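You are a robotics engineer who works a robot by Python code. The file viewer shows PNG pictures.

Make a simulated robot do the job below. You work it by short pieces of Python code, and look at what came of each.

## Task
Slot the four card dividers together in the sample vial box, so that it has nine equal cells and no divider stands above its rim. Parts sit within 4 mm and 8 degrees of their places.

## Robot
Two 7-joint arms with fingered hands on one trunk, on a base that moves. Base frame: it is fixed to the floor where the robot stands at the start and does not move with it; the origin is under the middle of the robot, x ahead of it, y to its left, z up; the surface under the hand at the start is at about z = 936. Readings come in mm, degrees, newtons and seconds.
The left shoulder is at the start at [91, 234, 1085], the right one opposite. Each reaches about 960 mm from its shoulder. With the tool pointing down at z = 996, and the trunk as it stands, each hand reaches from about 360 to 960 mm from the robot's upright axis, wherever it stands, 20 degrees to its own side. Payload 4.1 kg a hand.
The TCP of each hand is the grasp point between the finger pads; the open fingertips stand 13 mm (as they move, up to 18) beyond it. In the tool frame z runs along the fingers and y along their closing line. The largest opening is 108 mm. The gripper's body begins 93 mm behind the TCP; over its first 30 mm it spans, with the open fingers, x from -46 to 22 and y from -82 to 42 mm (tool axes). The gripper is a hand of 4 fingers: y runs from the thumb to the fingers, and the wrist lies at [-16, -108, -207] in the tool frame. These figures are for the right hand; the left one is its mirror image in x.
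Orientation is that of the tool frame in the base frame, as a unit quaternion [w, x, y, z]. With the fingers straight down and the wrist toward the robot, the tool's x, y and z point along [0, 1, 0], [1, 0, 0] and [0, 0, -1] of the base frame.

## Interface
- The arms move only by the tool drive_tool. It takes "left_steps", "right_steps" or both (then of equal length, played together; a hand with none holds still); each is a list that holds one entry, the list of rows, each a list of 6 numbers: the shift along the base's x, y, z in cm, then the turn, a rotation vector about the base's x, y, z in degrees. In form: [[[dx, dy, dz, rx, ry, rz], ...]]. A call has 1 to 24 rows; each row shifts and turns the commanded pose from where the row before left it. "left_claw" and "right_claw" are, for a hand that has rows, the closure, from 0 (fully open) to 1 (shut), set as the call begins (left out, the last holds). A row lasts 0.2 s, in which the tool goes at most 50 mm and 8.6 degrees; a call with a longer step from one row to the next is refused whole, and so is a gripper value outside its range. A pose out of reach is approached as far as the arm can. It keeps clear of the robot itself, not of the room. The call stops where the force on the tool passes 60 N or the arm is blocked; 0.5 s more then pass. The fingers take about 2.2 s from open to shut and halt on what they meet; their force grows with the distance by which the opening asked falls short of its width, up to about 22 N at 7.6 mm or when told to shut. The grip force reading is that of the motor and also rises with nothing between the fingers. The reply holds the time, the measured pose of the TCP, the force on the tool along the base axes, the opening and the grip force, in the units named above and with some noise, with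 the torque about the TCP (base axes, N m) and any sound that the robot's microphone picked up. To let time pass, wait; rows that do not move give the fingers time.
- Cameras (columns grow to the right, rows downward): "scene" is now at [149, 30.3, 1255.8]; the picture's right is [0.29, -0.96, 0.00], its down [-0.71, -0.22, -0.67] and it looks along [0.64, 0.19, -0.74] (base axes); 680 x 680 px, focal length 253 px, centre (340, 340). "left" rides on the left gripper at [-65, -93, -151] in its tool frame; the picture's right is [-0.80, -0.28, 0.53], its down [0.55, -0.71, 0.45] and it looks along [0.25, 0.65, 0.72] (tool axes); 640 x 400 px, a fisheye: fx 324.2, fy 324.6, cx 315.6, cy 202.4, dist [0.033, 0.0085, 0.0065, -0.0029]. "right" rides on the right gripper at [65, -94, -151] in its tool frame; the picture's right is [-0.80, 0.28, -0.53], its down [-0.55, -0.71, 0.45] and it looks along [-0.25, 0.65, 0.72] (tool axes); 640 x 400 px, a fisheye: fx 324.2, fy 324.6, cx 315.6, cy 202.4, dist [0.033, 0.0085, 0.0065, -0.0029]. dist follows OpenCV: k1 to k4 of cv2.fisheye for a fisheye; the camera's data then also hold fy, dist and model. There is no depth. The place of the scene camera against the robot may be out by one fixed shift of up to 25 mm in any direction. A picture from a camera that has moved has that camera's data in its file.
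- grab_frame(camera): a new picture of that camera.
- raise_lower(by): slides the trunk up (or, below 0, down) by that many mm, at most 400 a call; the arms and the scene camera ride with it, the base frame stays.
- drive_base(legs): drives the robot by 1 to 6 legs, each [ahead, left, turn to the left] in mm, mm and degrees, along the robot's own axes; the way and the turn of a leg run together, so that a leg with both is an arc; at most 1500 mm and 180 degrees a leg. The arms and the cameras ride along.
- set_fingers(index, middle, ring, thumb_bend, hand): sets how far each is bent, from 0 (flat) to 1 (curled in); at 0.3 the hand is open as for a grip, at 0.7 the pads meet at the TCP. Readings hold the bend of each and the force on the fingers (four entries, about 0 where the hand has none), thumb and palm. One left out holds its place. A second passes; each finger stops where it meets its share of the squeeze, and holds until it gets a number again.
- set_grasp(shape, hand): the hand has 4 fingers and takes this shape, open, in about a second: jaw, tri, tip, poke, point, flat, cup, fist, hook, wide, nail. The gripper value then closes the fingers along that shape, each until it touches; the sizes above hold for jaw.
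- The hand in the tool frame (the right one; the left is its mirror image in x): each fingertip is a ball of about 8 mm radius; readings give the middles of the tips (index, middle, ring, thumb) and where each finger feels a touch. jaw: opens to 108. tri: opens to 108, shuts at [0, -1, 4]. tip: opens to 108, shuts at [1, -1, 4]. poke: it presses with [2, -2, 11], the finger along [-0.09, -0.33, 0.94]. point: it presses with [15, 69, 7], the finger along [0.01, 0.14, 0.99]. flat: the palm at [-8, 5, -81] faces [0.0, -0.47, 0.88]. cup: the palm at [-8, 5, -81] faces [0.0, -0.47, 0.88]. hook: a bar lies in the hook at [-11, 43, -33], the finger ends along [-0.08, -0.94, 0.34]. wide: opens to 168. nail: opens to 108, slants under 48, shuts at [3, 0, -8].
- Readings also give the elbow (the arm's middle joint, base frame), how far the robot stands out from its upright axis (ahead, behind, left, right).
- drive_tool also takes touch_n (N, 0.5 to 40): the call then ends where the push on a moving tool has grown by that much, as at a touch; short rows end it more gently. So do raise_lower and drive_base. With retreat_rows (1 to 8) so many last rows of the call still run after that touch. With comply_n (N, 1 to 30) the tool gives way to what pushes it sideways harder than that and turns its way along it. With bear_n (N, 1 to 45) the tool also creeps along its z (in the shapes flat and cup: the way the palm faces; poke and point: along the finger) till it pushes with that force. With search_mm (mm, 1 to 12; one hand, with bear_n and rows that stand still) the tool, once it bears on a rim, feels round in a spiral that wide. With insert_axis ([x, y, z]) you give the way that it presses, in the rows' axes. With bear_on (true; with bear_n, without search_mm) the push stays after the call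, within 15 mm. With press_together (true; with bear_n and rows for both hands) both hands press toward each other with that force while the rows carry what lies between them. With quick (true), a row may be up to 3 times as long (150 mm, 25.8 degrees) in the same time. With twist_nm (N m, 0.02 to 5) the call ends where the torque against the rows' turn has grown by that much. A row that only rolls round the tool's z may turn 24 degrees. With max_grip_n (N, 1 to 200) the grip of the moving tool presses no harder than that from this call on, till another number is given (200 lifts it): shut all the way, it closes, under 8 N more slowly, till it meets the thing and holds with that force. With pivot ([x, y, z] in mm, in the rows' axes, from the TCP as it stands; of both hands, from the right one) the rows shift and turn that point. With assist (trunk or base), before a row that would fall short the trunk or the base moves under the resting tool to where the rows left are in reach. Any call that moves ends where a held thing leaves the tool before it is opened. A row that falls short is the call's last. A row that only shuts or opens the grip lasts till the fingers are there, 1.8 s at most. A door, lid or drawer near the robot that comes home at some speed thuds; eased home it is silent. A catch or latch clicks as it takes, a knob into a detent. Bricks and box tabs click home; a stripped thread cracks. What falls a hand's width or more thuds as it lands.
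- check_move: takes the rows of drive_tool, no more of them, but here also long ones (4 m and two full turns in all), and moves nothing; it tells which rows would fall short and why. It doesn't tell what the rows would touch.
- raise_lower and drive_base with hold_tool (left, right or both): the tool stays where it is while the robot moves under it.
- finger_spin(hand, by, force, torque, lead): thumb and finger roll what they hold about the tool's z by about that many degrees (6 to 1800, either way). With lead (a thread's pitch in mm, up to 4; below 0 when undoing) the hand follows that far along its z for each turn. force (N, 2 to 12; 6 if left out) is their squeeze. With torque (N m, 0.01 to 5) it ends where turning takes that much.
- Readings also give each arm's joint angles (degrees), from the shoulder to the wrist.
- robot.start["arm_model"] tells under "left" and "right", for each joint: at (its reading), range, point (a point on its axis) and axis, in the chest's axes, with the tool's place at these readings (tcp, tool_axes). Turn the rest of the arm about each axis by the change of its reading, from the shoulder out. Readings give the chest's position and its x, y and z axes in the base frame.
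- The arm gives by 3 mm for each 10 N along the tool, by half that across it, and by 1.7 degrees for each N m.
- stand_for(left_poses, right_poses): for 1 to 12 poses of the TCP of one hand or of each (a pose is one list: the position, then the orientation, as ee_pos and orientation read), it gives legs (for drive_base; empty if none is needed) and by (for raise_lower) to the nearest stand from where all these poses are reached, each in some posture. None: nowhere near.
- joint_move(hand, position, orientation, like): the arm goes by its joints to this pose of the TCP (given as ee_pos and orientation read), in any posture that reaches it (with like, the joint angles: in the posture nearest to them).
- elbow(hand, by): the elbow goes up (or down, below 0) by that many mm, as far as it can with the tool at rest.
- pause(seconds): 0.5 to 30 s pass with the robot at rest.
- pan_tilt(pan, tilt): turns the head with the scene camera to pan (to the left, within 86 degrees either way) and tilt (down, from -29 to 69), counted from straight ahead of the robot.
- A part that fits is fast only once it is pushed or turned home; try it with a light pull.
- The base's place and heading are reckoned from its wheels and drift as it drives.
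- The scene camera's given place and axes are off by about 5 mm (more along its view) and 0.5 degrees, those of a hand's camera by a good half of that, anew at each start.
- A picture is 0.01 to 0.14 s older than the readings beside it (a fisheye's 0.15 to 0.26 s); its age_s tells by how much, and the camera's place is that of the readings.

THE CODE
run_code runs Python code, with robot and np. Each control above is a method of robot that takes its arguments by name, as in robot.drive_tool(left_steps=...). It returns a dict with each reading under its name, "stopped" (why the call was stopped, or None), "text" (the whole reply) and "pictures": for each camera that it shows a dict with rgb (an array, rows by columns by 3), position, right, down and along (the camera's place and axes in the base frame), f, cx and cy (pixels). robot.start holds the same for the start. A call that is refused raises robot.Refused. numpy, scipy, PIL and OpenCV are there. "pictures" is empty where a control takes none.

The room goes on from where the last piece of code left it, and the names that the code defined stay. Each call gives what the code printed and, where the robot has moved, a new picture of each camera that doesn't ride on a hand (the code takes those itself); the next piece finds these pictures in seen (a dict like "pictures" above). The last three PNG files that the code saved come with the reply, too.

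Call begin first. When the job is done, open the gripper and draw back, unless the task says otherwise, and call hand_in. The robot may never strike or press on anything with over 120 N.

Request:
begin()

```text
The code runs in /workdir/runs/start0.
clock: 0.0
left_ee_pos: [527.4, 422.2, 1259.6]
left_orientation: [0.001, 0.707, 0.707, 0.0]
left_wrist_force: [-0.8, 0.5, 0.6]
left_wrist_torque: [-0.04, 0.01, 0.01]
left_grip_width: 107.9
left_gripper_force: 0.1
left_shape: jaw
left_bend: [0.3, 0.3, 0.3, 0.3]
left_finger forces: [0.1, 0.1, 0.0, 0.1, 0.0, 0.0]
left_fingertips: [[-7.8, 60.9, 4.5], [9.9, 62.1, 3.9], [28.3, 61.6, -0.2], [7.1, -61.5, 1.9]]
left_joint angles: [79.6, 82.6, -16.9, 105.7, 91.2, -113.6, 41.4]
left_elbow: [260.8, 561.8, 1188.5]
right_ee_pos: [617.9, -29.5, 1219.9]
right_orientation: [0.0, 0.707, 0.707, -0.001]
right_wrist_force: [-0.6, 0.3, -1.0]
right_wrist_torque: [0.01, 0.02, 0.01]
right_grip_width: 107.6
right_gripper_force: 0.0
right_shape: jaw
right_bend: [0.3, 0.3, 0.3, 0.3]
right_finger forces: [0.0, 0.0, 0.1, 0.1, 0.0, 0.0]
right_fingertips: [[9.4, 61.7, 3.7], [-10.3, 62.2, 4.3], [-28.1, 61.9, -0.1], [-7.0, -60.2, 2.0]]
right_joint angles: [114.0, 45.3, -60.3, 76.1, -98.4, 99.0, -125.4]
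right_elbow: [403.0, -334.0, 1293.7]
trunk travel left (down, up): [-575.0, 365.0]
robot x, y, heading: [0.3, -1.4, -0.0]
stands out: [700.0, 289.0, 645.0, 410.0]
chest position: [4.0, 1.1, 1068.1]
chest axes: [[1.0, 0.0, -0.0039], [0.0, 1.0, -0.0014], [0.0039, 0.0014, 1.0]]
head pan, tilt: [16.9, 47.7]
at 0 s; pictures: scene
```

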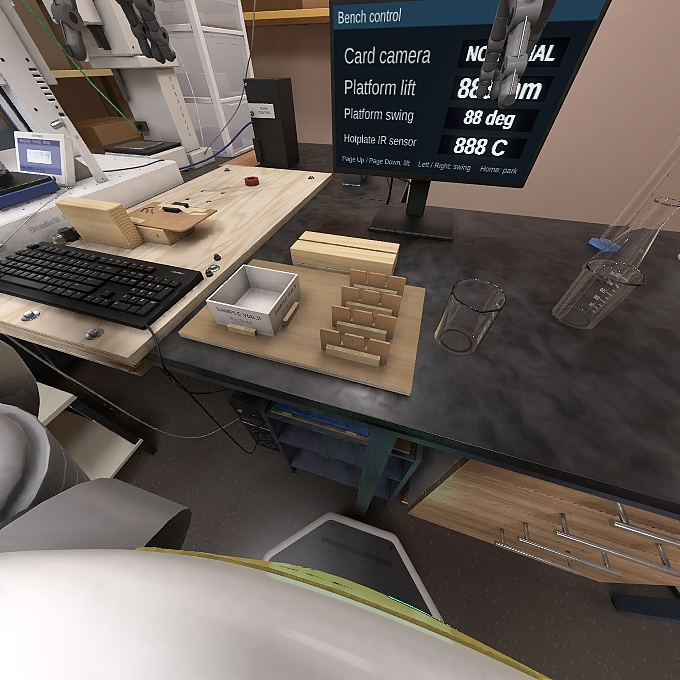

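```python
from PIL import Image
import json, cv2
print(robot.start.keys())
print(json.dumps(robot.start['arm_model'],default=str))
s=robot.start['pictures']['scene']
print({k:v for k,v in s.items() if k!='rgb'})
im=Image.fromarray(s['rgb'])
im.crop((170,210,450,410)).resize((1400,1000),Image.LANCZOS).save('a.png')
for c in ['left','right']:
    r=robot.grab_frame(camera=c)
    print(r['text'])
    p=r['pictures'][c]
    print({k:v for k,v in p.items() if k!='rgb'})
    Image.fromarray(p['rgb']).save(c+'.png')
```

```text
dict_keys(['stopped', 'text', 'clock', 'left_ee_pos', 'left_orientation', 'left_wrist_force', 'left_wrist_torque', 'left_grip_width', 'left_gripper_force', 'left_shape', 'left_bend', 'left_finger forces', 'left_fingertips', 'left_joint angles', 'left_elbow', 'right_ee_pos', 'right_orientation', 'right_wrist_force', 'right_wrist_torque', 'right_grip_width', 'right_gripper_force', 'right_shape', 'right_bend', 'right_finger forces', 'right_fingertips', 'right_joint angles', 'right_elbow', 'trunk travel left (down, up)', 'robot x, y, heading', 'stands out', 'chest position', 'chest axes', 'head pan, tilt', 'pictures', 'arm_model'])
{"left": {"at": [79.55, 82.63, -16.9, 105.66, 91.19, -113.59, 41.4], "range": [[-66.0, 170.0], [-23.0, 147.0], [-147.0, 147.0], [2.0, 144.0], [-164.0, 164.0], [-115.0, 115.0], [-172.0, 172.0]], "point": [[65.8, 164.2, 0.8], [87.1, 232.5, 18.0], [134.0, 334.8, 40.9], [256.9, 561.6, 120.2], [305.1, 521.3, 210.8], [407.6, 433.9, 401.9], [441.0, 434.0, 358.1]], "axis": [[0.0012, -0.9549, -0.2969], [0.1776, -0.2919, 0.9398], [-0.408, -0.8909, -0.1996], [0.8052, -0.248, -0.5386], [-0.3043, 0.6068, -0.7343], [-0.5256, -0.7499, -0.4019], [-0.6063, -0.0012, 0.7952]], "slides": [false, false, false, false, false, false, false], "tcp": [517.0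, 418.0, 195.5], "tool_axes": [[-0.0005, 1.0, 0.0011], [1.0, 0.0005, 0.0057], [0.0057, 0.0011, -1.0]]}, "right": {"at": [113.95, 45.35, -60.27, 76.09, -98.43, 98.98, -125.42], "range": [[-66.0, 170.0], [-23.0, 147.0], [-147.0, 147.0], [2.0, 144.0], [-164.0, 164.0], [-115.0, 115.0], [-172.0, 172.0]], "point": [[65.8, -167.2, 0.3], [85.5, -231.8, 29.5], [177.9, -271.5, 85.1], [398.7, -335.3, 226.5], [460.1, -267.9, 288.5], [498.7, -49.6, 362.5], [532.1, -49.5, 318.8]], "axis": [[-0.0012, -0.9558, 0.2942], [0.4094, -0.2688, -0.8718], [0.8038, -0.3457, 0.4841], [-0.5696, -0.2123, 0.7941], [0.36, 0.8041, 0.4732], [-0.6474, 0.5805, -0.4938], [0.6073, 0.0015, -0.7945]], "slides": [false, false, false, false, false, false, false], "tcp": [608.3, -33.0, 156.4], "tool_axes": [[0.0, 1.0, 0.0018], [1.0, 0.0, 0.0069], [0.0069, 0.0018, -1.0]]}}
{'position': array([ 149. ,   30.3, 1255.8]), 'right': array([ 2.90e-01, -9.57e-01,  2.00e-04]), 'down': array([-0.711 , -0.2156, -0.6694]), 'along': array([ 0.6406,  0.194 , -0.7429]), 'f': 252.7, 'cx': 340.0, 'cy': 340.0, 'age_s': 0.085}
taken
{'position': array([ 433.9,  355.9, 1408.6]), 'right': array([-0.2833, -0.7998, -0.5292]), 'down': array([-0.7076,  0.5468, -0.4477]), 'along': array([ 0.6474,  0.2476, -0.7208]), 'f': 324.2, 'cx': 315.6, 'cy': 202.4, 'fy': 324.6, 'dist': array([ 0.033 ,  0.0085,  0.0065, -0.0029]), 'model': 'fisheye', 'age_s': 0.174}
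taken
{'position': array([ 525. ,   36.1, 1371.2]), 'right': array([ 0.2841, -0.7972,  0.5328]), 'down': array([-0.7069, -0.5495, -0.4453]), 'along': array([ 0.6477, -0.2501, -0.7196]), 'f': 324.2, 'cx': 315.6, 'cy': 202.4, 'fy': 324.6, 'dist': array([ 0.033 ,  0.0085,  0.0065, -0.0029]), 'model': 'fisheye', 'age_s': 0.229}
at 0 s; pictures: a.png, left.png, right.png
```

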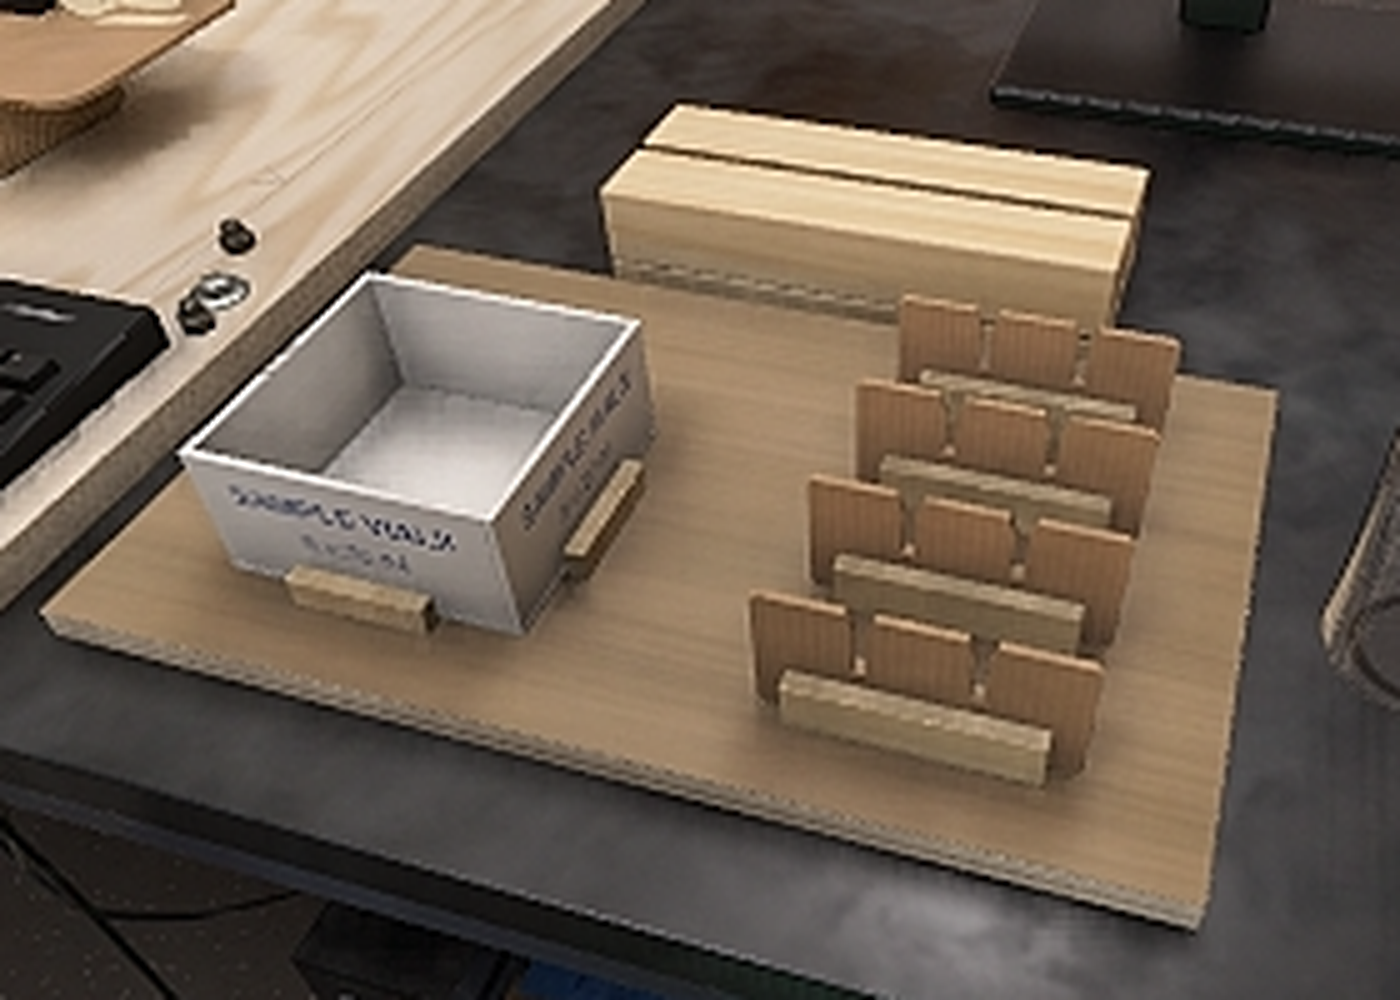

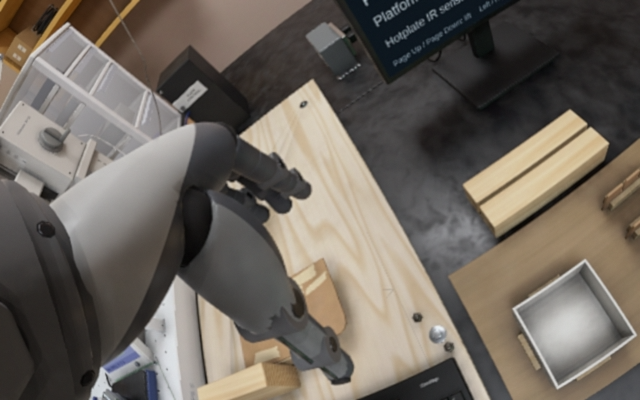

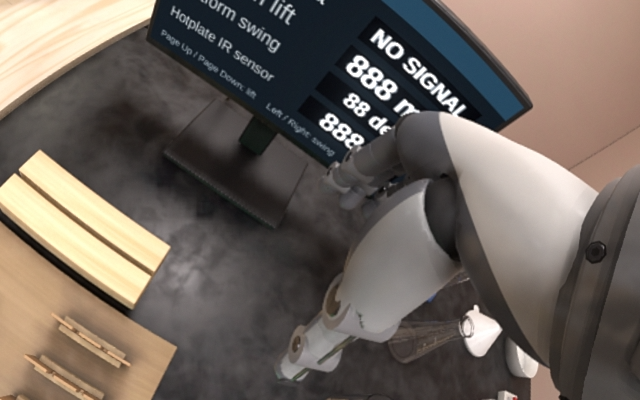

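```python
from scipy.spatial.transform import Rotation as Rot
from scipy.optimize import least_squares
np.set_printoptions(precision=2,suppress=True,linewidth=150)
def camR(p): 
    R=np.array([p['right'],p['down'],p['along']],float).T
    u,_,vt=np.linalg.svd(R); return u@vt
def ray(p,uv):
    uv=np.atleast_2d(np.array(uv,float))
    if p.get('model')=='fisheye':
        x=(uv[:,0]-p['cx'])/p['f']; y=(uv[:,1]-p['cy'])/p['fy']
        td=np.hypot(x,y); t=td.copy(); k=p['dist']
        for _ in range(20):
            t=td/(1+k[0]*t**2+k[1]*t**4+k[2]*t**6+k[3]*t**8)
        s=np.sin(t)/np.maximum(td,1e-9)
        d=np.stack([x*s,y*s,np.cos(t)],1)
    else:
        d=np.stack([(uv[:,0]-p['cx'])/p['f'],(uv[:,1]-p['cy'])/p['f'],np.ones(len(uv))],1)
        d/=np.linalg.norm(d,axis=1)[:,None]
    return d@camR(p).T
def proj(p,X):
    X=np.atleast_2d(np.array(X,float))
    c=(X-p['position'])@camR(p)
    if p.get('model')=='fisheye':
        r=np.hypot(c[:,0],c[:,1]); t=np.arctan2(r,c[:,2]); k=p['dist']
        td=t*(1+k[0]*t**2+k[1]*t**4+k[2]*t**6+k[3]*t**8)
        s=td/np.maximum(r,1e-9)
        return np.stack([p['cx']+p['f']*c[:,0]*s,p['cy']+p['fy']*c[:,1]*s],1)
    return np.stack([p['cx']+p['f']*c[:,0]/c[:,2],p['cy']+p['f']*c[:,1]/c[:,2]],1)
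def onz(p,uv,z):
    d=ray(p,uv); t=(z-p['position'][2])/d[:,2]
    return p['position']+d*t[:,None]
def tri(obs):
    A=np.zeros((3,3));b=np.zeros(3)
    for p,uv in obs:
        d=ray(p,uv)[0]; M=np.eye(3)-np.outer(d,d); A+=M; b+=M@p['position']
    X=np.linalg.solve(A,b)
    return X,[np.round(proj(p,X)[0]-uv,1) for p,uv in obs]
S0=robot.start['pictures']['scene']
L0=robot.grab_frame(camera='left')['pictures']['left']
R0=robot.grab_frame(camera='right')['pictures']['right']
f=lambda x,y:(170+x/5-0.5,210+y/5-0.5)
for n,a,b in [('box FL',f(372,273),(514,307)),('box FR',f(640,320),(585,260)),('box NR',f(493,522),(636,336)),('box NL',f(182,455),(557,388)),('blk FL',f(678,104),(463,183)),('blk FR',f(1150,170),(570,110)),('blk NR',f(1120,270),(608,143)),('blk NL',f(600,190),(494,229)),('board FL',f(415,245),(449,275))]:
    print(n,tri([(S0,a),(L0,b)]))
for n,a,b in [('blk FL',f(678,104),(40,150)),('blk FR',f(1150,170),(170,248)),('blk NR',f(1120,270),(134,304)),('board FR',f(1280,392),(177,347))]:
    print(n,tri([(S0,a),(R0,b)]))
print(onz(S0,[f(45,612),f(1203,910),f(1280,392),f(415,245)],948))
print(onz(S0,[f(752,595),f(1103,662),f(810,478),f(1133,537),f(858,383),f(1160,428),f(903,297),f(1180,340)],990))
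```

```text
box FL (array([ 491.14,  317.72, 1006.  ]), [array([-0.4,  0.2]), array([ 0.2, -0.7])])
box FR (array([ 490.25,  213.96, 1005.01]), [array([-1.6,  0.9]), array([ 0.6, -2.7])])
box NR (array([ 384.67,  215.34, 1002.37]), [array([-1.4,  0.6]), array([ 0.4, -2. ])])
box NL (array([ 385.67,  321.26, 1003.19]), [array([ 0.1, -0. ]), array([-0. ,  0.1])])
blk FL (array([679.97, 277.14, 990.32]), [array([-0.6,  0.5]), array([ 0.2, -1.2])])
blk FR (array([678.61,  61.54, 988.01]), [array([-2.1,  1.8]), array([ 0.8, -3.4])])
blk NR (array([598.53,  61.74, 986.54]), [array([-2.2,  1.8]), array([ 0.9, -3.6])])
blk NL (array([595.97, 280.16, 989.23]), [array([-1.4,  0.9]), array([ 0.6, -2.6])])
board FL (array([584.12, 366.9 , 957.62]), [array([-0.1,  0. ]), array([ 0. , -0.1])])
blk FL (array([676.12, 270.79, 992.39]), [array([1.2, 0.7]), array([-1.8, -1.5])])
blk FR (array([670.25,  55.87, 996.71]), [array([0.7, 0.1]), array([-1.1, -0.7])])
blk NR (array([590.72,  56.59, 995.61]), [array([0.5, 0.1]), array([-0.8, -0.5])])
board FR (array([577.59, -11.53, 963.04]), [array([0.3, 0. ]), array([-0.4, -0.2])])
[[352.92 376.89 948.  ]
 [350.7  -10.1  948.  ]
 [599.53 -13.14 948.  ]
 [598.34 377.68 948.  ]]
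[[391.46 134.73 990.  ]
 [395.2   31.24 990.  ]
 [446.91 134.89 990.  ]
 [449.23  30.78 990.  ]
 [500.45 134.74 990.  ]
 [505.79  30.04 990.  ]
 [557.47 134.01 990.  ]
 [559.51  29.96 990.  ]]
at 0 s; pictures: none, as the robot has not moved
```

```python
import time
def q2R(q): return Rot.from_quat([q[1],q[2],q[3],q[0]]).as_matrix()
def R2q(R):
    q=Rot.from_matrix(R).as_quat(); return [float(q[3]),float(q[0]),float(q[1]),float(q[2])]
def rv(v): return Rot.from_rotvec(np.radians(np.array(v,float))).as_matrix()
def rvof(R): return np.degrees(Rot.from_matrix(R).as_rotvec())
RD=np.array([[0,1,0],[1,0,0],[0,0,-1.]]).T
ST={'r':robot.start}
def upd(r):
    if 'left_ee_pos' in r: ST['r']=r
    if r.get('stopped'): print('STOPPED:',r['stopped'])
    return r
def pose(h,r=None):
    r=r or ST['r']; return np.array(r[h+'_ee_pos'],float),q2R(r[h+'_orientation'])
def rows_to(h,P,R=None,step=30,ang=7):
    p0,R0_=pose(h)
    if R is None: R=R0_
    d=np.array(P,float)-p0; w=rvof(R@R0_.T)
    n=int(max(1,np.ceil(np.linalg.norm(d)/step),np.ceil(np.linalg.norm(w)/ang)))
    return [[float(x) for x in list(d/n/10)+list(w/n)]]*n
def check(h,P,R=None):
    rows=rows_to(h,P,R,step=45,ang=8)
    if len(rows)>24:
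        rows=[[x*len(rows)/24 for x in rows[0]]]*24
    r=robot.check_move(**{h+'_steps':[rows]}); return r['text']
def move(h,P,R=None,step=30,ang=7,**kw):
    rows=rows_to(h,P,R,step,ang)
    for i in range(0,len(rows),24):
        r=upd(robot.drive_tool(**{h+'_steps':[rows[i:i+24]]},**kw))
        if r['stopped']: break
    return r
def show(h,r=None):
    r=r or ST['r']
    p,R=pose(h,r)
    print(h,'t',r['clock'],'pos',p,'rot vs down',rvof(R@RD.T),'F',r[h+'_wrist_force'],'w',r[h+'_grip_width'],'gf',r[h+'_gripper_force'],'J',r[h+'_joint angles'])
def grab(c):
    return robot.grab_frame(camera=c)['pictures'][c]
print(check('right',[430,-30,1220]))
print(check('right',[400,0,1150]))
r=robot.pause(seconds=0.5); print(r['text'])
print(robot.grab_frame(camera='right').keys())
```

```text
every row is in reach
right fingertips at the last pose, as now bent (base frame): [[490.0, -22.0, 1216.0], [491.0, -41.0, 1216.0], [491.0, -59.0, 1220.0], [368.0, -38.0, 1218.0]]
every row is in reach
right fingertips at the last pose, as now bent (base frame): [[460.0, 8.0, 1146.0], [461.0, -11.0, 1146.0], [461.0, -29.0, 1150.0], [338.0, -8.0, 1148.0]]
clock: 0.5
left_ee_pos: [527.1, 421.9, 1259.4]
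left_orientation: [0.0, 0.707, 0.707, -0.001]
left_wrist_force: [-0.5, -1.1, -0.5]
left_mean force: [-0.16, -0.1, 0.01]
left_wrist_torque: [0.03, -0.01, 0.0]
left_grip_width: 107.9
left_gripper_force: 0.1
left_shape: jaw
left_bend: [0.3, 0.3, 0.3, 0.3]
left_finger forces: [0.1, 0.1, 0.0, 0.1, 0.0, 0.0]
left_fingertips: [[-7.8, 60.9, 4.5], [9.9, 62.1, 3.9], [28.3, 61.6, -0.2], [7.1, -61.5, 1.9]]
left_joint angles: [79.5, 82.6, -16.9, 105.7, 91.3, -113.6, 41.5]
left_elbow: [260.8, 563.9, 1188.6]
right_ee_pos: [617.6, -29.9, 1220.1]
right_orientation: [0.0, 0.707, 0.707, -0.001]
right_wrist_force: [-0.3, -0.7, 0.2]
right_mean force: [-0.53, -0.1, 0.08]
right_wrist_torque: [0.04, -0.02, -0.02]
right_grip_width: 107.6
right_gripper_force: 0.0
right_shape: jaw
right_bend: [0.3, 0.3, 0.3, 0.3]
right_finger forces: [0.0, 0.1, 0.1, 0.0, 0.0, 0.1]
right_fingertips: [[9.4, 61.7, 3.7], [-10.3, 62.2, 4.3], [-28.1, 61.9, -0.1], [-7.0, -60.2, 2.0]]
right_joint angles: [114.0, 45.4, -60.3, 76.1, -98.4, 99.1, -125.5]
right_elbow: [403.3, -334.8, 1295.2]
trunk travel left (down, up): [-575.0, 365.0]
robot x, y, heading: [0.3, -1.4, -0.0]
stands out: [700.0, 289.0, 645.0, 410.0]
chest position: [4.0, 1.1, 1068.1]
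chest axes: [[1.0, 0.0, -0.0039], [0.0, 1.0, -0.0014], [0.0039, 0.0014, 1.0]]
head pan, tilt: [16.9, 47.7]
dict_keys(['stopped', 'text', 'taken', 'pictures'])
at 1 s; pictures: scene
```

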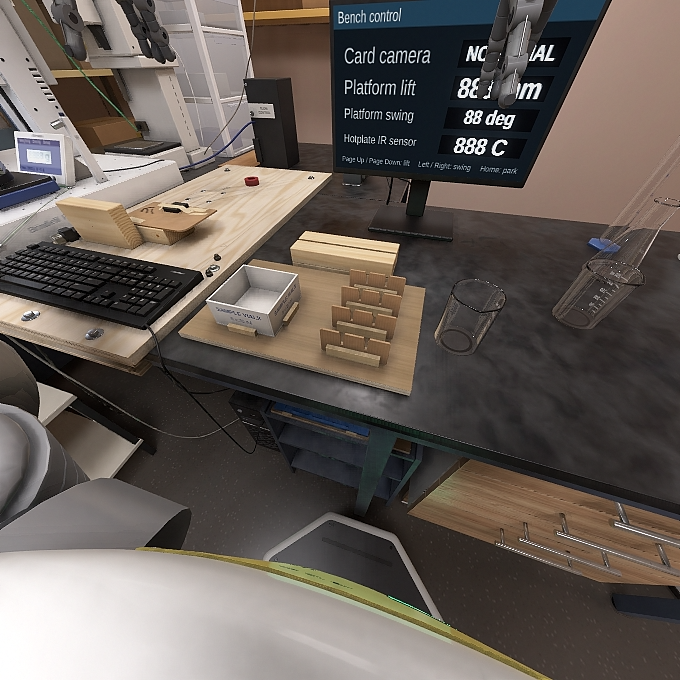

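```python
ims=[]
for pan,tilt in [(70,35),(-65,35),(15,10)]:
    r=upd(robot.pan_tilt(pan=pan,tilt=tilt))
    p=grab('scene'); ims.append(p)
for i,p in enumerate(ims): Image.fromarray(p['rgb']).resize((1020,1020),Image.LANCZOS).save(f'h{i}.png')
r=upd(robot.pan_tilt(pan=17,tilt=40))
```

```text
at 8 s; pictures: scene, h0.png, h1.png, h2.png
```

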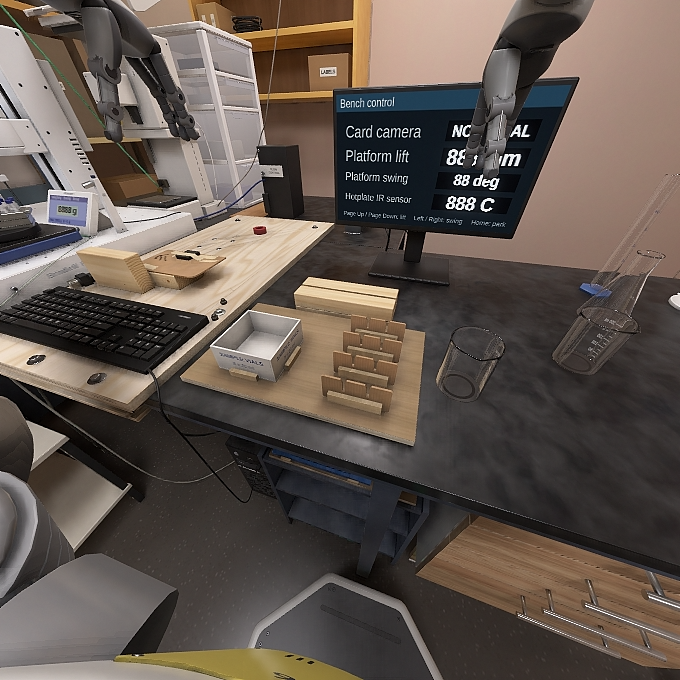

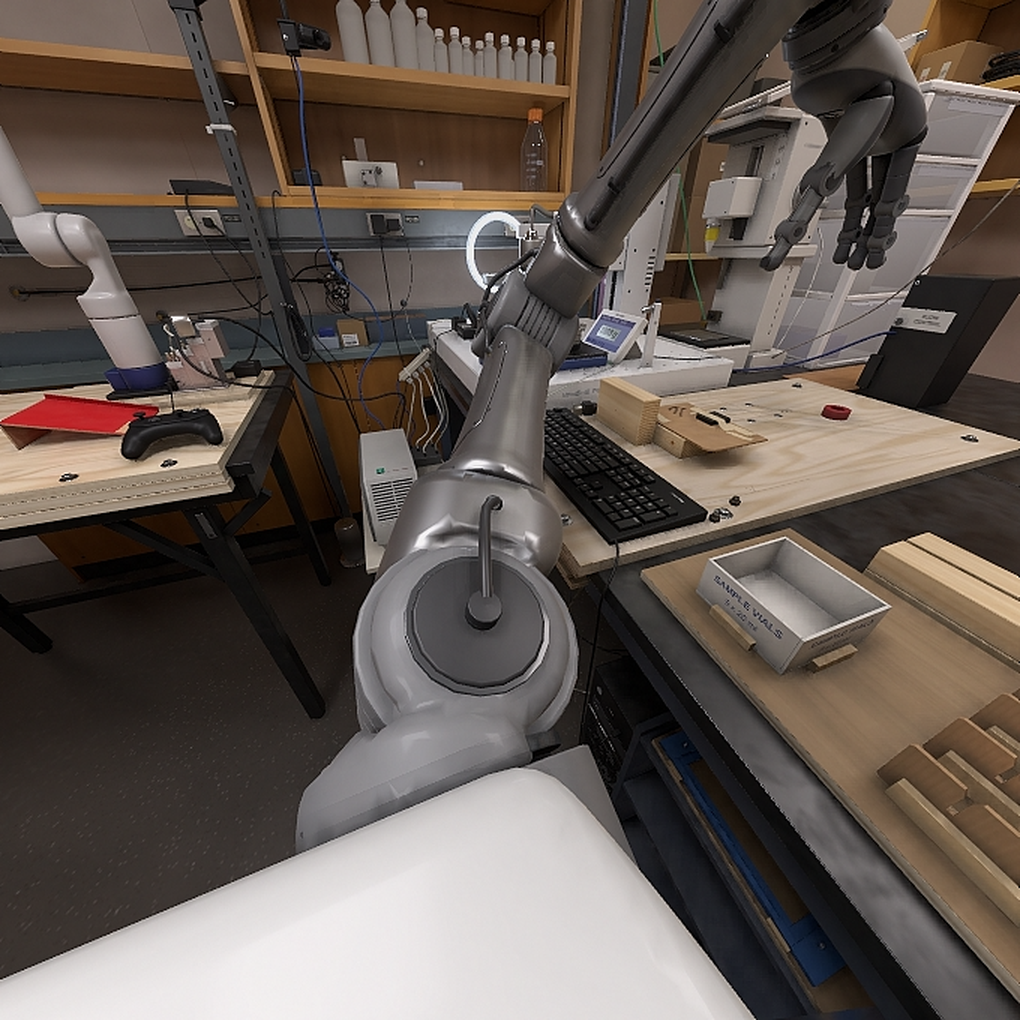

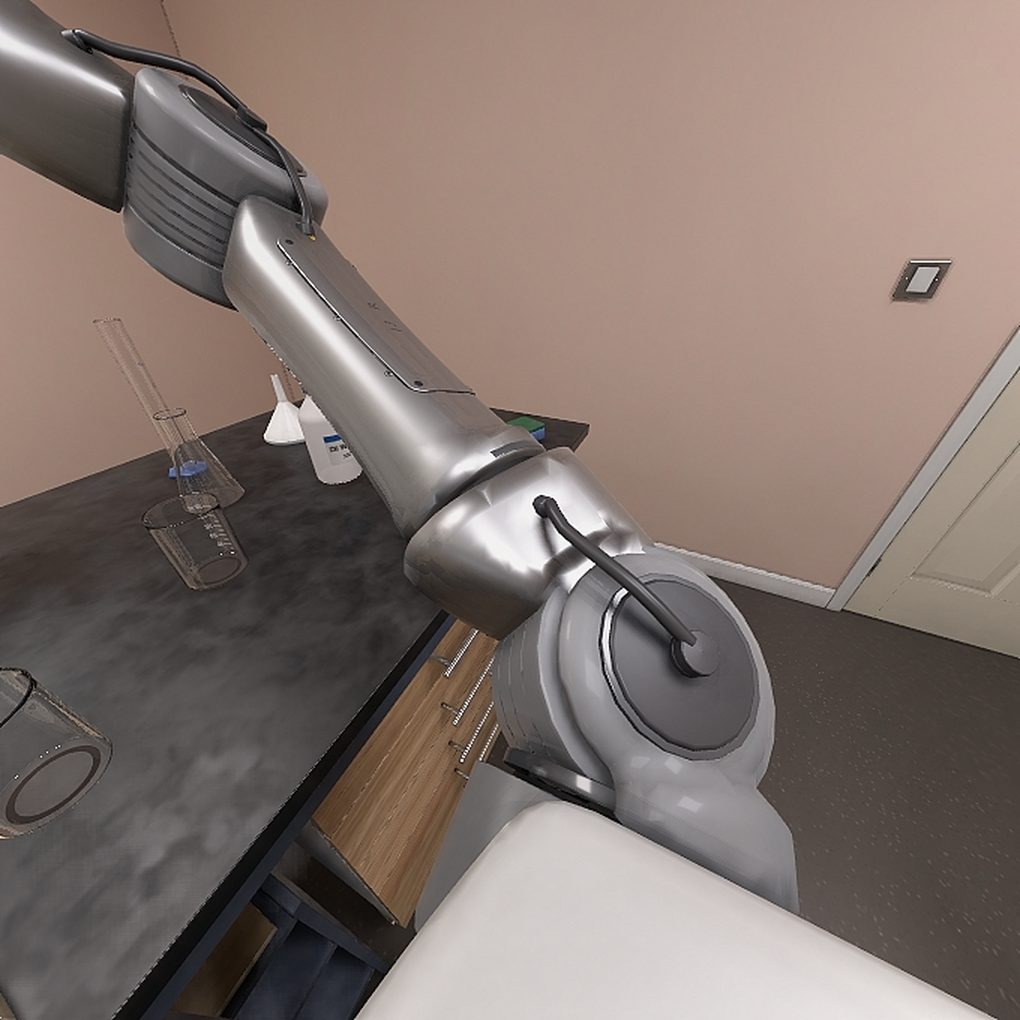

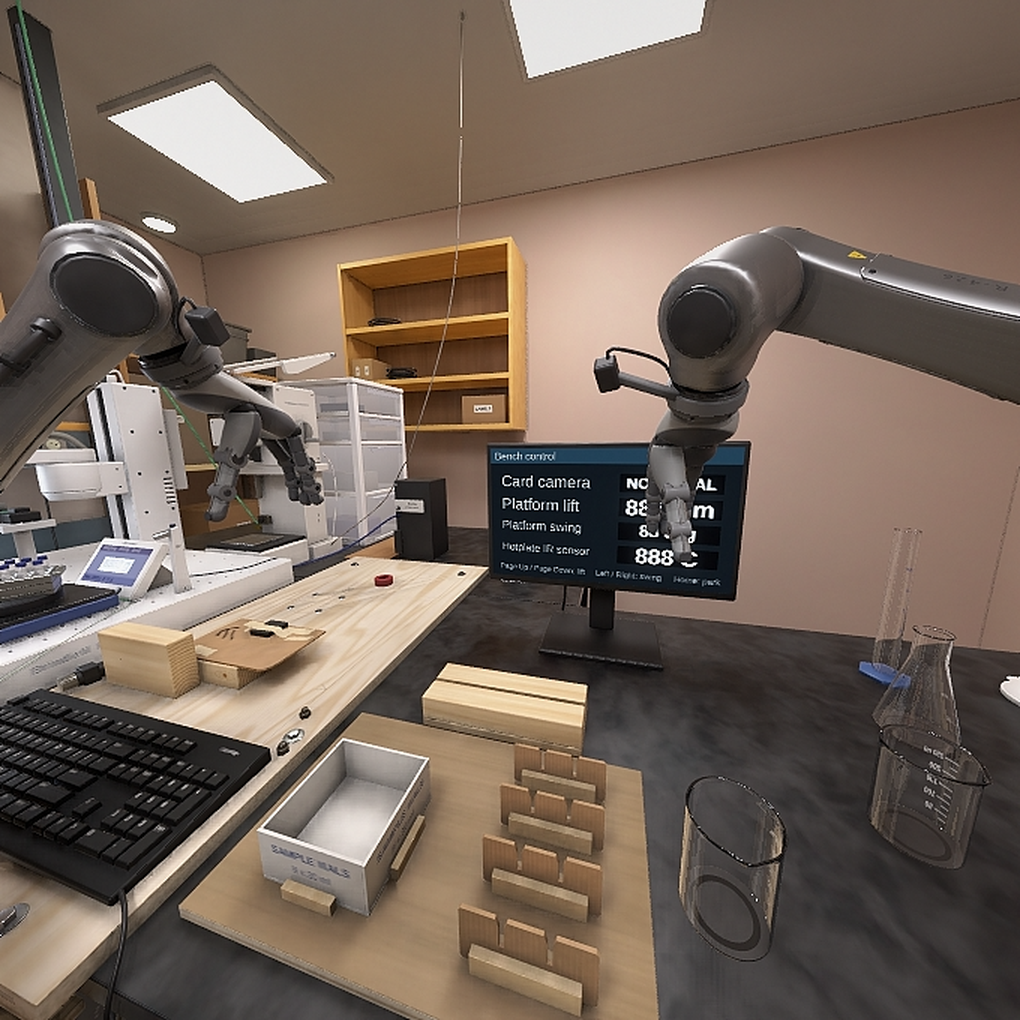

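```python
r=upd(robot.raise_lower(by=150)); show('left'); show('right')
r=move('left',[540,330,1300],RD); show('left')
r=move('right',[540,-170,1300],RD); show('right')
r=upd(robot.drive_base(legs=[[-70,160,0]])); print(r['text'])
r=upd(robot.pan_tilt(pan=0,tilt=50))
```

```text
left t 10.4 pos [ 527.8  421.7 1408.1] rot vs down [-0.08  0.08  0.  ] F [-0.1, -0.7, -0.1] w 107.9 gf 0.1 J [79.8, 82.6, -17.1, 105.5, 91.3, -113.7, 41.4]
right t 10.4 pos [ 618.7  -29.3 1368.4] rot vs down [-0.16  0.16  0.  ] F [-0.7, 0.5, -0.8] w 107.6 gf 0.0 J [114.1, 45.4, -60.6, 76.0, -98.2, 98.9, -125.5]
left t 12.4 pos [ 537.3  327.3 1301. ] rot vs down [-0.08  0.08  0.  ] F [0.6, -0.2, 0.8] w 107.9 gf 0.1 J [76.2, 86.0, -30.5, 125.4, 90.9, -96.9, 58.7]
right t 14.8 pos [ 538.6 -172.1 1299.7] rot vs down [-0.08  0.08  0.  ] F [-0.5, -0.8, -0.1] w 107.6 gf 0.1 J [102.3, 69.9, -55.4, 105.4, -92.5, 96.6, -121.4]
clock: 16.9
left_ee_pos: [468.5, 484.8, 1301.7]
left_orientation: [0.0, 0.707, 0.707, -0.001]
left_wrist_force: [0.5, -0.2, 0.8]
left_wrist_torque: [0.05, -0.01, 0.01]
left_grip_width: 107.9
left_gripper_force: 0.1
left_shape: jaw
left_bend: [0.3, 0.3, 0.3, 0.3]
left_finger forces: [0.0, 0.0, 0.0, 0.1, 0.0, 0.0]
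left_fingertips: [[-7.8, 60.9, 4.5], [9.9, 62.1, 3.9], [28.3, 61.6, -0.2], [7.1, -61.5, 1.9]]
left_joint angles: [76.1, 86.0, -30.5, 125.3, 90.9, -96.9, 58.6]
left_elbow: [178.6, 732.1, 1325.5]
right_ee_pos: [469.7, -14.2, 1300.3]
right_orientation: [0.0, 0.708, 0.707, -0.001]
right_wrist_force: [0.6, -0.6, -0.2]
right_wrist_torque: [0.01, -0.01, -0.02]
right_grip_width: 107.6
right_gripper_force: 0.0
right_shape: jaw
right_bend: [0.3, 0.3, 0.3, 0.3]
right_finger forces: [0.0, 0.1, 0.0, 0.0, 0.0, 0.1]
right_fingertips: [[9.4, 61.7, 3.7], [-10.3, 62.2, 4.3], [-28.1, 61.9, -0.1], [-7.0, -60.2, 2.0]]
right_joint angles: [102.3, 69.8, -55.4, 105.4, -92.5, 96.6, -121.4]
right_elbow: [263.6, -330.4, 1393.7]
trunk travel left (down, up): [-723.0, 217.0]
robot x, y, heading: [-71.3, 156.6, -0.0]
stands out: [621.0, 289.0, 647.0, 560.0]
chest position: [-64.6, 159.6, 1216.7]
chest axes: [[1.0, -0.0009, -0.0036], [0.0009, 1.0, -0.0004], [0.0036, 0.0004, 1.0]]
head pan, tilt: [17.1, 40.0]
at 18 s; pictures: scene
```

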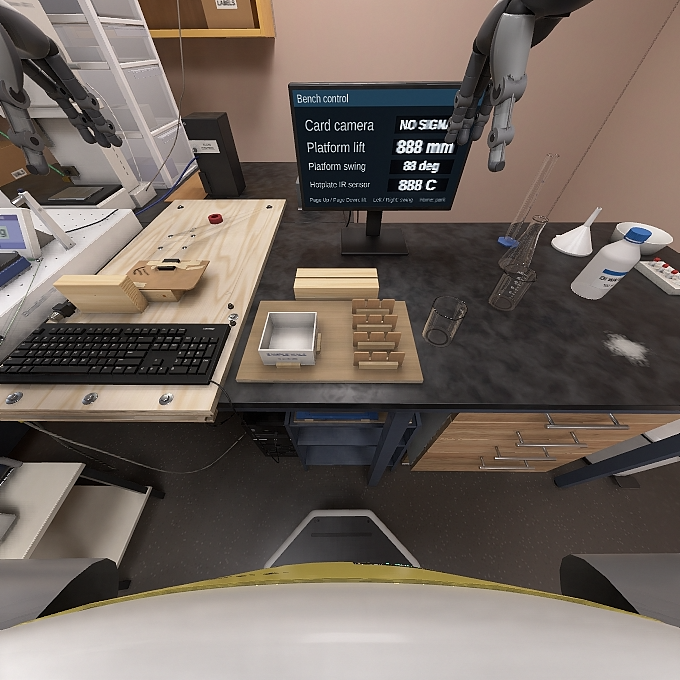

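```python
Z6=[0.]*6
def grip(h,c,n=1,**kw):
    return upd(robot.drive_tool(**{h+'_steps':[[Z6]*n],h+'_claw':c},**kw))
def fing(h,r=None):
    r=r or ST['r']; print(h,r[h+'_shape'],'w',r[h+'_grip_width'],'gf',r[h+'_gripper_force'],'bend',r[h+'_bend'],'tips',r[h+'_fingertips'],'ff',r[h+'_finger forces'])
pics=[]
for sh in ['tri','tip']:
    upd(robot.set_grasp(shape=sh,hand='right')); fing('right')
    for c in [0.5,0.7,0.8,0.9,0.95,1.0]:
        grip('right',c,max_grip_n=6); print(c,end=' '); fing('right')
    pics.append(grab('right'))
Image.fromarray(np.vstack([p['rgb'] for p in pics])).resize((1120,1400),Image.LANCZOS).save('a.png')
print(ST['r']['text'])
```

```text
right tri w 105.5 gf 0.1 bend [0.3, 0.3, 0.92, 0.31] tips [[10.0, 60.9, 3.9], [-10.3, 62.2, 4.3], [-26.2, -7.4, -53.8], [-7.0, -60.2, 2.0]] ff [0.1, 0.1, 0.1, 0.0, 0.0, 0.0]
0.5 right tri w 54.2 gf 0.1 bend [0.5, 0.5, 0.95, 0.5] tips [[10.1, 35.1, 3.8], [-10.4, 35.3, 3.9], [-26.7, -6.9, -60.1], [-3.9, -35.1, 3.2]] ff [0.1, 0.0, 0.1, 0.0, 0.0, 0.0]
0.7 right tri w 33.4 gf 0.0 bend [0.58, 0.58, 0.95, 0.57] tips [[9.7, 24.1, 4.5], [-9.7, 22.2, 3.9], [-26.7, -6.9, -60.1], [-1.8, -24.3, 3.2]] ff [0.0, 0.0, 0.1, 0.0, 0.0, 0.0]
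0.8 right tri w 21.6 gf 0.1 bend [0.64, 0.64, 0.96, 0.62] tips [[9.4, 16.6, 4.2], [-9.9, 15.6, 2.5], [-27.3, -7.2, -60.4], [0.7, -16.4, 1.9]] ff [0.0, 0.0, 0.1, 0.1, 0.1, 0.0]
0.9 right tri w 11.1 gf 0.0 bend [0.67, 0.66, 0.95, 0.66] tips [[9.9, 13.2, 4.0], [-10.0, 13.7, 4.2], [-25.6, -6.7, -60.3], [0.2, -13.1, 2.7]] ff [0.1, 0.0, 0.1, 0.0, 0.1, 0.0]
0.95 right tri w 6.5 gf 0.1 bend [0.7, 0.7, 0.96, 0.68] tips [[8.8, 9.8, 3.4], [-9.1, 9.3, 3.3], [-27.9, -7.5, -61.8], [0.5, -7.3, 2.1]] ff [0.0, 0.1, 0.0, 0.0, 0.0, 0.1]
1.0 right tri w 0.0 gf 5.9 bend [0.7, 0.71, 0.97, 0.7] tips [[10.5, 5.8, 5.1], [-9.0, 3.1, 4.1], [-27.2, -7.7, -61.7], [1.8, -5.2, 3.3]] ff [0.0, 0.0, 0.0, 0.0, 0.0, 0.0]
right tip w 105.6 gf 0.1 bend [0.31, 0.92, 0.95, 0.28] tips [[1.5, 58.7, 4.6], [-9.9, -4.8, -50.1], [-27.6, -8.5, -59.7], [-6.6, -58.9, 3.1]] ff [0.1, 0.1, 0.0, 0.0, 0.1, 0.1]
0.5 right tip w 54.8 gf 0.0 bend [0.5, 0.93, 0.95, 0.5] tips [[-0.3, 34.0, 4.2], [-9.1, -3.5, -51.2], [-27.6, -8.5, -59.7], [-3.1, -35.1, 2.6]] ff [0.0, 0.0, 0.0, 0.0, 0.0, 0.1]
0.7 right tip w 30.3 gf 0.1 bend [0.58, 0.93, 0.96, 0.59] tips [[0.2, 22.6, 4.3], [-9.1, -3.5, -51.2], [-27.6, -8.6, -60.7], [-1.0, -23.5, 3.7]] ff [0.0, 0.0, 0.1, 0.0, 0.1, 0.1]
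0.8 right tip w 23.1 gf 0.0 bend [0.65, 0.94, 0.96, 0.62] tips [[1.1, 14.4, 2.9], [-9.2, -4.0, -52.9], [-27.6, -8.6, -60.7], [0.2, -15.5, 1.9]] ff [0.0, 0.0, 0.0, 0.0, 0.0, 0.1]
0.9 right tip w 9.9 gf 0.0 bend [0.65, 0.93, 0.95, 0.66] tips [[0.9, 12.7, 5.0], [-10.5, -3.8, -50.5], [-26.3, -7.0, -59.0], [-0.5, -12.6, 2.6]] ff [0.0, 0.0, 0.1, 0.0, 0.1, 0.0]
0.95 right tip w 3.9 gf 0.1 bend [0.7, 0.93, 0.96, 0.68] tips [[1.6, 8.5, 3.7], [-9.0, -3.9, -52.8], [-26.4, -6.6, -61.1], [1.1, -10.1, 3.0]] ff [0.1, 0.0, 0.0, 0.0, 0.1, 0.0]
1.0 right tip w 0.0 gf 6.2 bend [0.7, 0.94, 0.96, 0.7] tips [[2.0, 5.7, 3.3], [-9.0, -3.9, -52.8], [-27.1, -7.9, -60.8], [1.0, -7.9, 3.0]] ff [0.1, 0.0, 0.1, 0.0, 0.0, 0.0]
clock: 34.0
left_ee_pos: [468.3, 484.7, 1301.9]
left_orientation: [0.0, 0.707, 0.707, -0.001]
left_wrist_force: [0.2, -0.1, -0.4]
left_mean force: [0.08, -0.13, 0.19]
left_wrist_torque: [-0.01, -0.01, 0.03]
left_grip_width: 107.9
left_gripper_force: 0.1
left_shape: jaw
left_bend: [0.3, 0.3, 0.3, 0.3]
left_finger forces: [0.0, 0.0, 0.0, 0.1, 0.1, 0.1]
left_fingertips: [[-7.8, 60.9, 4.5], [9.9, 62.1, 3.9], [28.3, 61.6, -0.2], [7.1, -61.5, 1.9]]
left_joint angles: [76.2, 86.0, -30.5, 125.3, 90.9, -96.9, 58.7]
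left_elbow: [178.6, 732.1, 1325.5]
right_ee_pos: [469.4, -14.4, 1300.5]
right_orientation: [0.0, 0.708, 0.707, -0.001]
right_wrist_force: [0.2, -0.2, -0.6]
right_mean force: [0.17, -0.33, -0.14]
right_wrist_torque: [0.02, 0.01, 0.01]
right_grip_width: 0.0
right_gripper_force: 6.2
right_shape: tip
right_bend: [0.7, 0.94, 0.96, 0.7]
right_finger forces: [0.1, 0.0, 0.1, 0.0, 0.0, 0.0]
right_fingertips: [[2.0, 5.7, 3.3], [-9.0, -3.9, -52.8], [-27.1, -7.9, -60.8], [1.0, -7.9, 3.0]]
right_joint angles: [102.3, 69.9, -55.3, 105.4, -92.5, 96.6, -121.3]
right_elbow: [263.6, -330.4, 1393.7]
right joints allow a turn about the tool's z of: [140.0, -40.0]
trunk travel left (down, up): [-723.0, 217.0]
robot x, y, heading: [-71.3, 156.5, -0.0]
stands out: [619.0, 289.0, 647.0, 560.0]
chest position: [-64.5, 159.5, 1216.8]
chest axes: [[1.0, -0.001, -0.0035], [0.001, 1.0, -0.0005], [0.0035, 0.0005, 1.0]]
head pan, tilt: [0.0, 50.0]
at 34 s; pictures: scene, a.png
```

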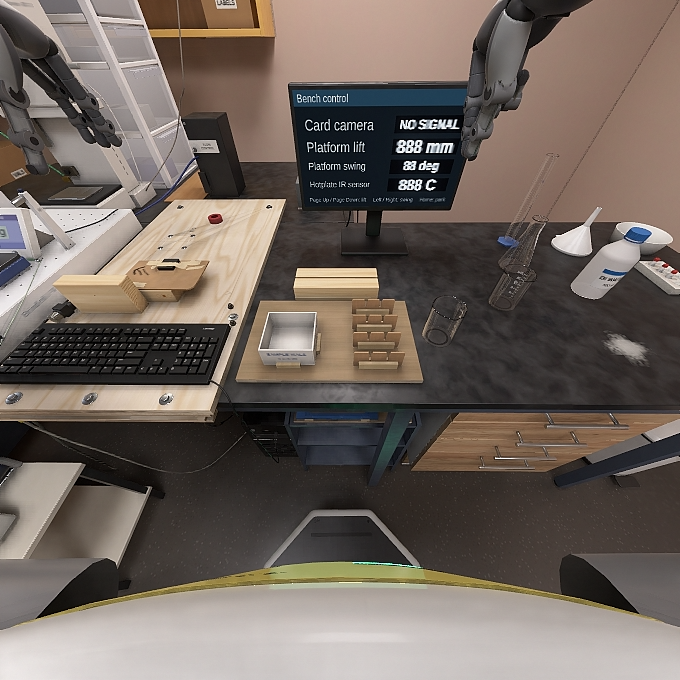

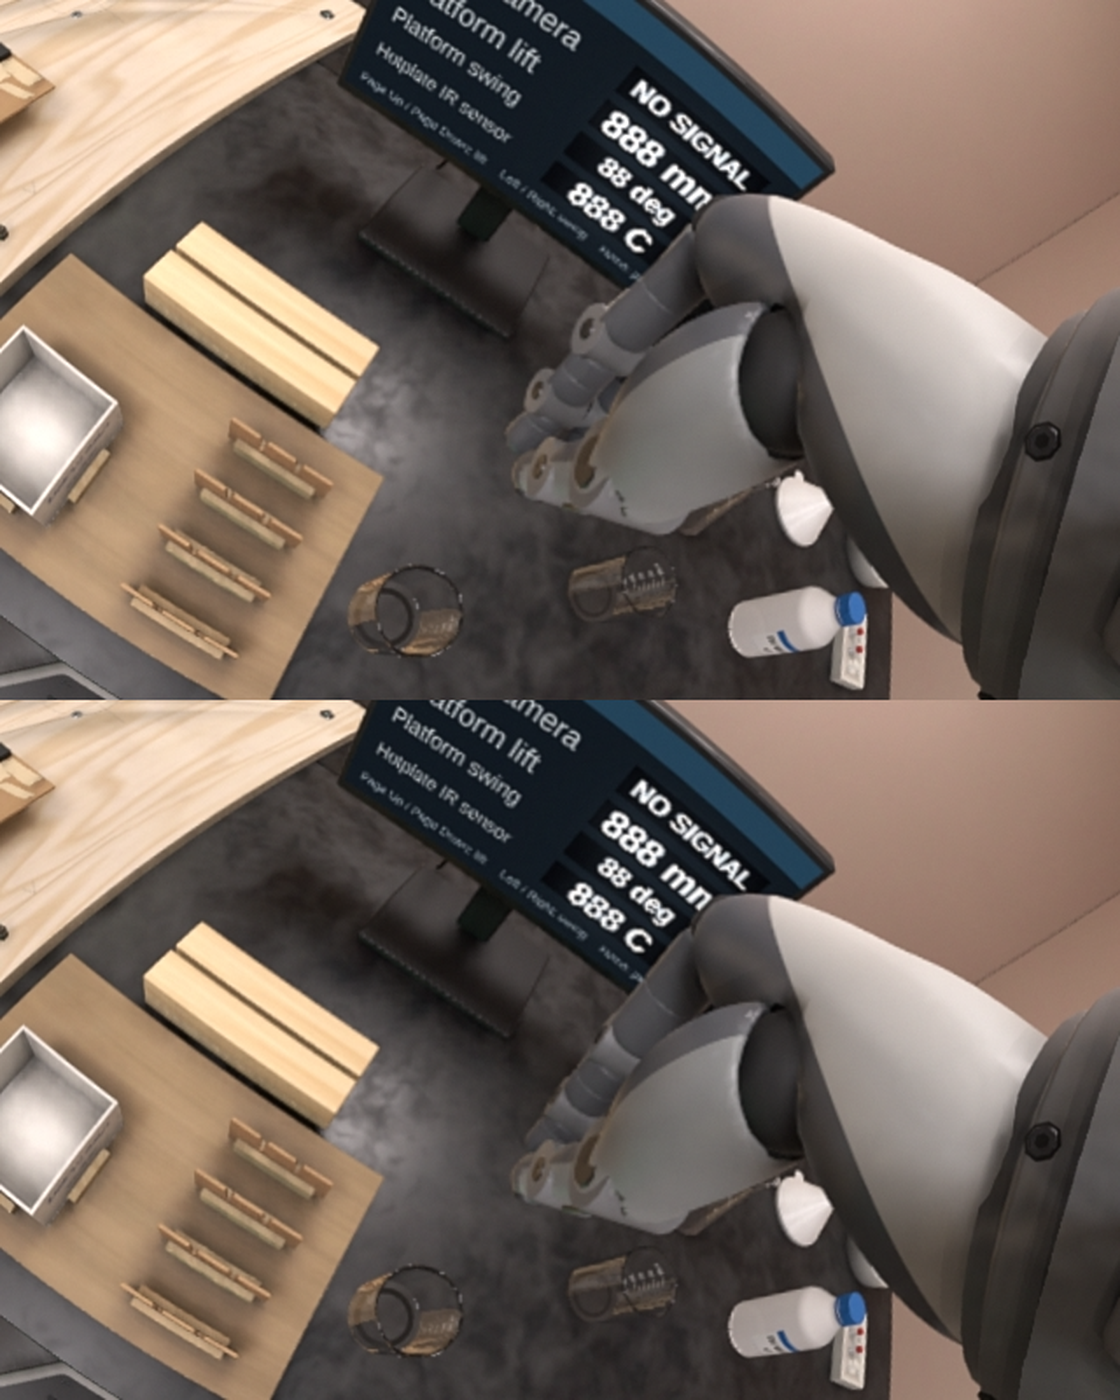

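```python
import pickle
AM=robot.start['arm_model']
def fk(h,q,r=None,full=False):
    r=r or ST['r']; m=AM[h]
    R=np.eye(3); t=np.zeros(3); pts=[]
    for i in range(7):
        a=np.array(m['axis'][i]); a/=np.linalg.norm(a); p=np.array(m['point'][i])
        pts.append(R@p+t)
        Ri=rv(a*(q[i]-m['at'][i])); ti=p-Ri@p
        t=R@ti+t; R=R@Ri
    C=np.array(r['chest axes']).T; c=np.array(r['chest position'])
    P=C@(R@np.array(m['tcp'])+t)+c; RR=C@R@np.array(m['tool_axes']).T
    if full: return P,RR,np.array([C@p+c for p in pts])
    return P,RR
for h in ['left','right']:
    P,R,pts=fk(h,ST['r'][h+'_joint angles'],full=True); print(P,pose(h)[0],rvof(R@pose(h)[1].T)); print(pts)
VIEWS=[]
def snap(h,tag='',wait=0.5):
    r=upd(robot.pause(seconds=wait))
    p=grab(h); p=dict(p); p['hand']=h; p['tag']=tag
    for hh in ['left','right']: p[hh+'_pose']=pose(hh,r)
    p['clock']=r['clock']
    VIEWS.append(p); return p
def sheet(ps,name='a.png',sc=1.5,cols=1):
    ims=[np.array(Image.fromarray(p if isinstance(p,np.ndarray) else p['rgb']).resize((int(640*sc),int(400*sc)),Image.LANCZOS)) for p in ps]
    while len(ims)%cols: ims.append(np.zeros_like(ims[0]))
    Image.fromarray(np.vstack([np.hstack(ims[i:i+cols]) for i in range(0,len(ims),cols)])).save(name)
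move('right',[470,20,1100],RD); show('right'); snap('right','v0')
move('right',[420,20,1070],RD); show('right'); snap('right','v1')
move('right',[470,170,1080],RD); show('right'); snap('right','v2')
for i in range(3): sheet([VIEWS[i]],f'v{i}.png',2)
```

```text
[ 464.37  484.57 1305.7 ] [ 468.3  484.7 1301.9] [ 0.01 -0.19  0.01]
[[   1.47  323.63 1217.29]
 [  22.63  392.29 1233.19]
 [  63.09  497.44 1255.46]
 [ 178.32  730.57 1327.59]
 [ 235.3   657.46 1387.28]
 [ 355.75  500.98 1512.47]
 [ 388.99  500.97 1468.55]]
[ 465.08  -15.08 1304.18] [ 469.4  -14.4 1300.5] [ 0.13 -0.29  0.  ]
[[   1.13   -7.77 1216.95]
 [  22.25  -73.6  1242.12]
 [  90.21 -156.65 1283.23]
 [ 264.94 -328.87 1395.6 ]
 [ 323.52 -255.6  1453.54]
 [ 356.14  -31.33 1510.65]
 [ 389.39  -31.32 1466.84]]
right t 36.6 pos [ 470.7   21.3 1099.9] rot vs down [-0.08  0.08 -0.08] F [-0.7, -0.2, -0.6] w 0.0 gf 5.9 J [86.3, 63.7, -63.0, 121.2, -111.1, 86.6, -103.4]
right t 38.5 pos [ 419.8   16.8 1070.2] rot vs down [ 0.   -0.16 -0.16] F [0.6, -0.1, 0.0] w 0.0 gf 6.2 J [85.6, 65.0, -64.7, 131.4, -112.9, 88.2, -94.5]
right t 41.5 pos [ 470.1  171.8 1079.7] rot vs down [ 0.24 -0.08  0.4 ] F [0.2, 0.6, -0.7] w 0.0 gf 6.0 J [93.1, 39.4, -67.6, 111.2, -116.0, 93.4, -91.1]
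at 43 s; pictures: scene, v0.png, v1.png, v2.png
```

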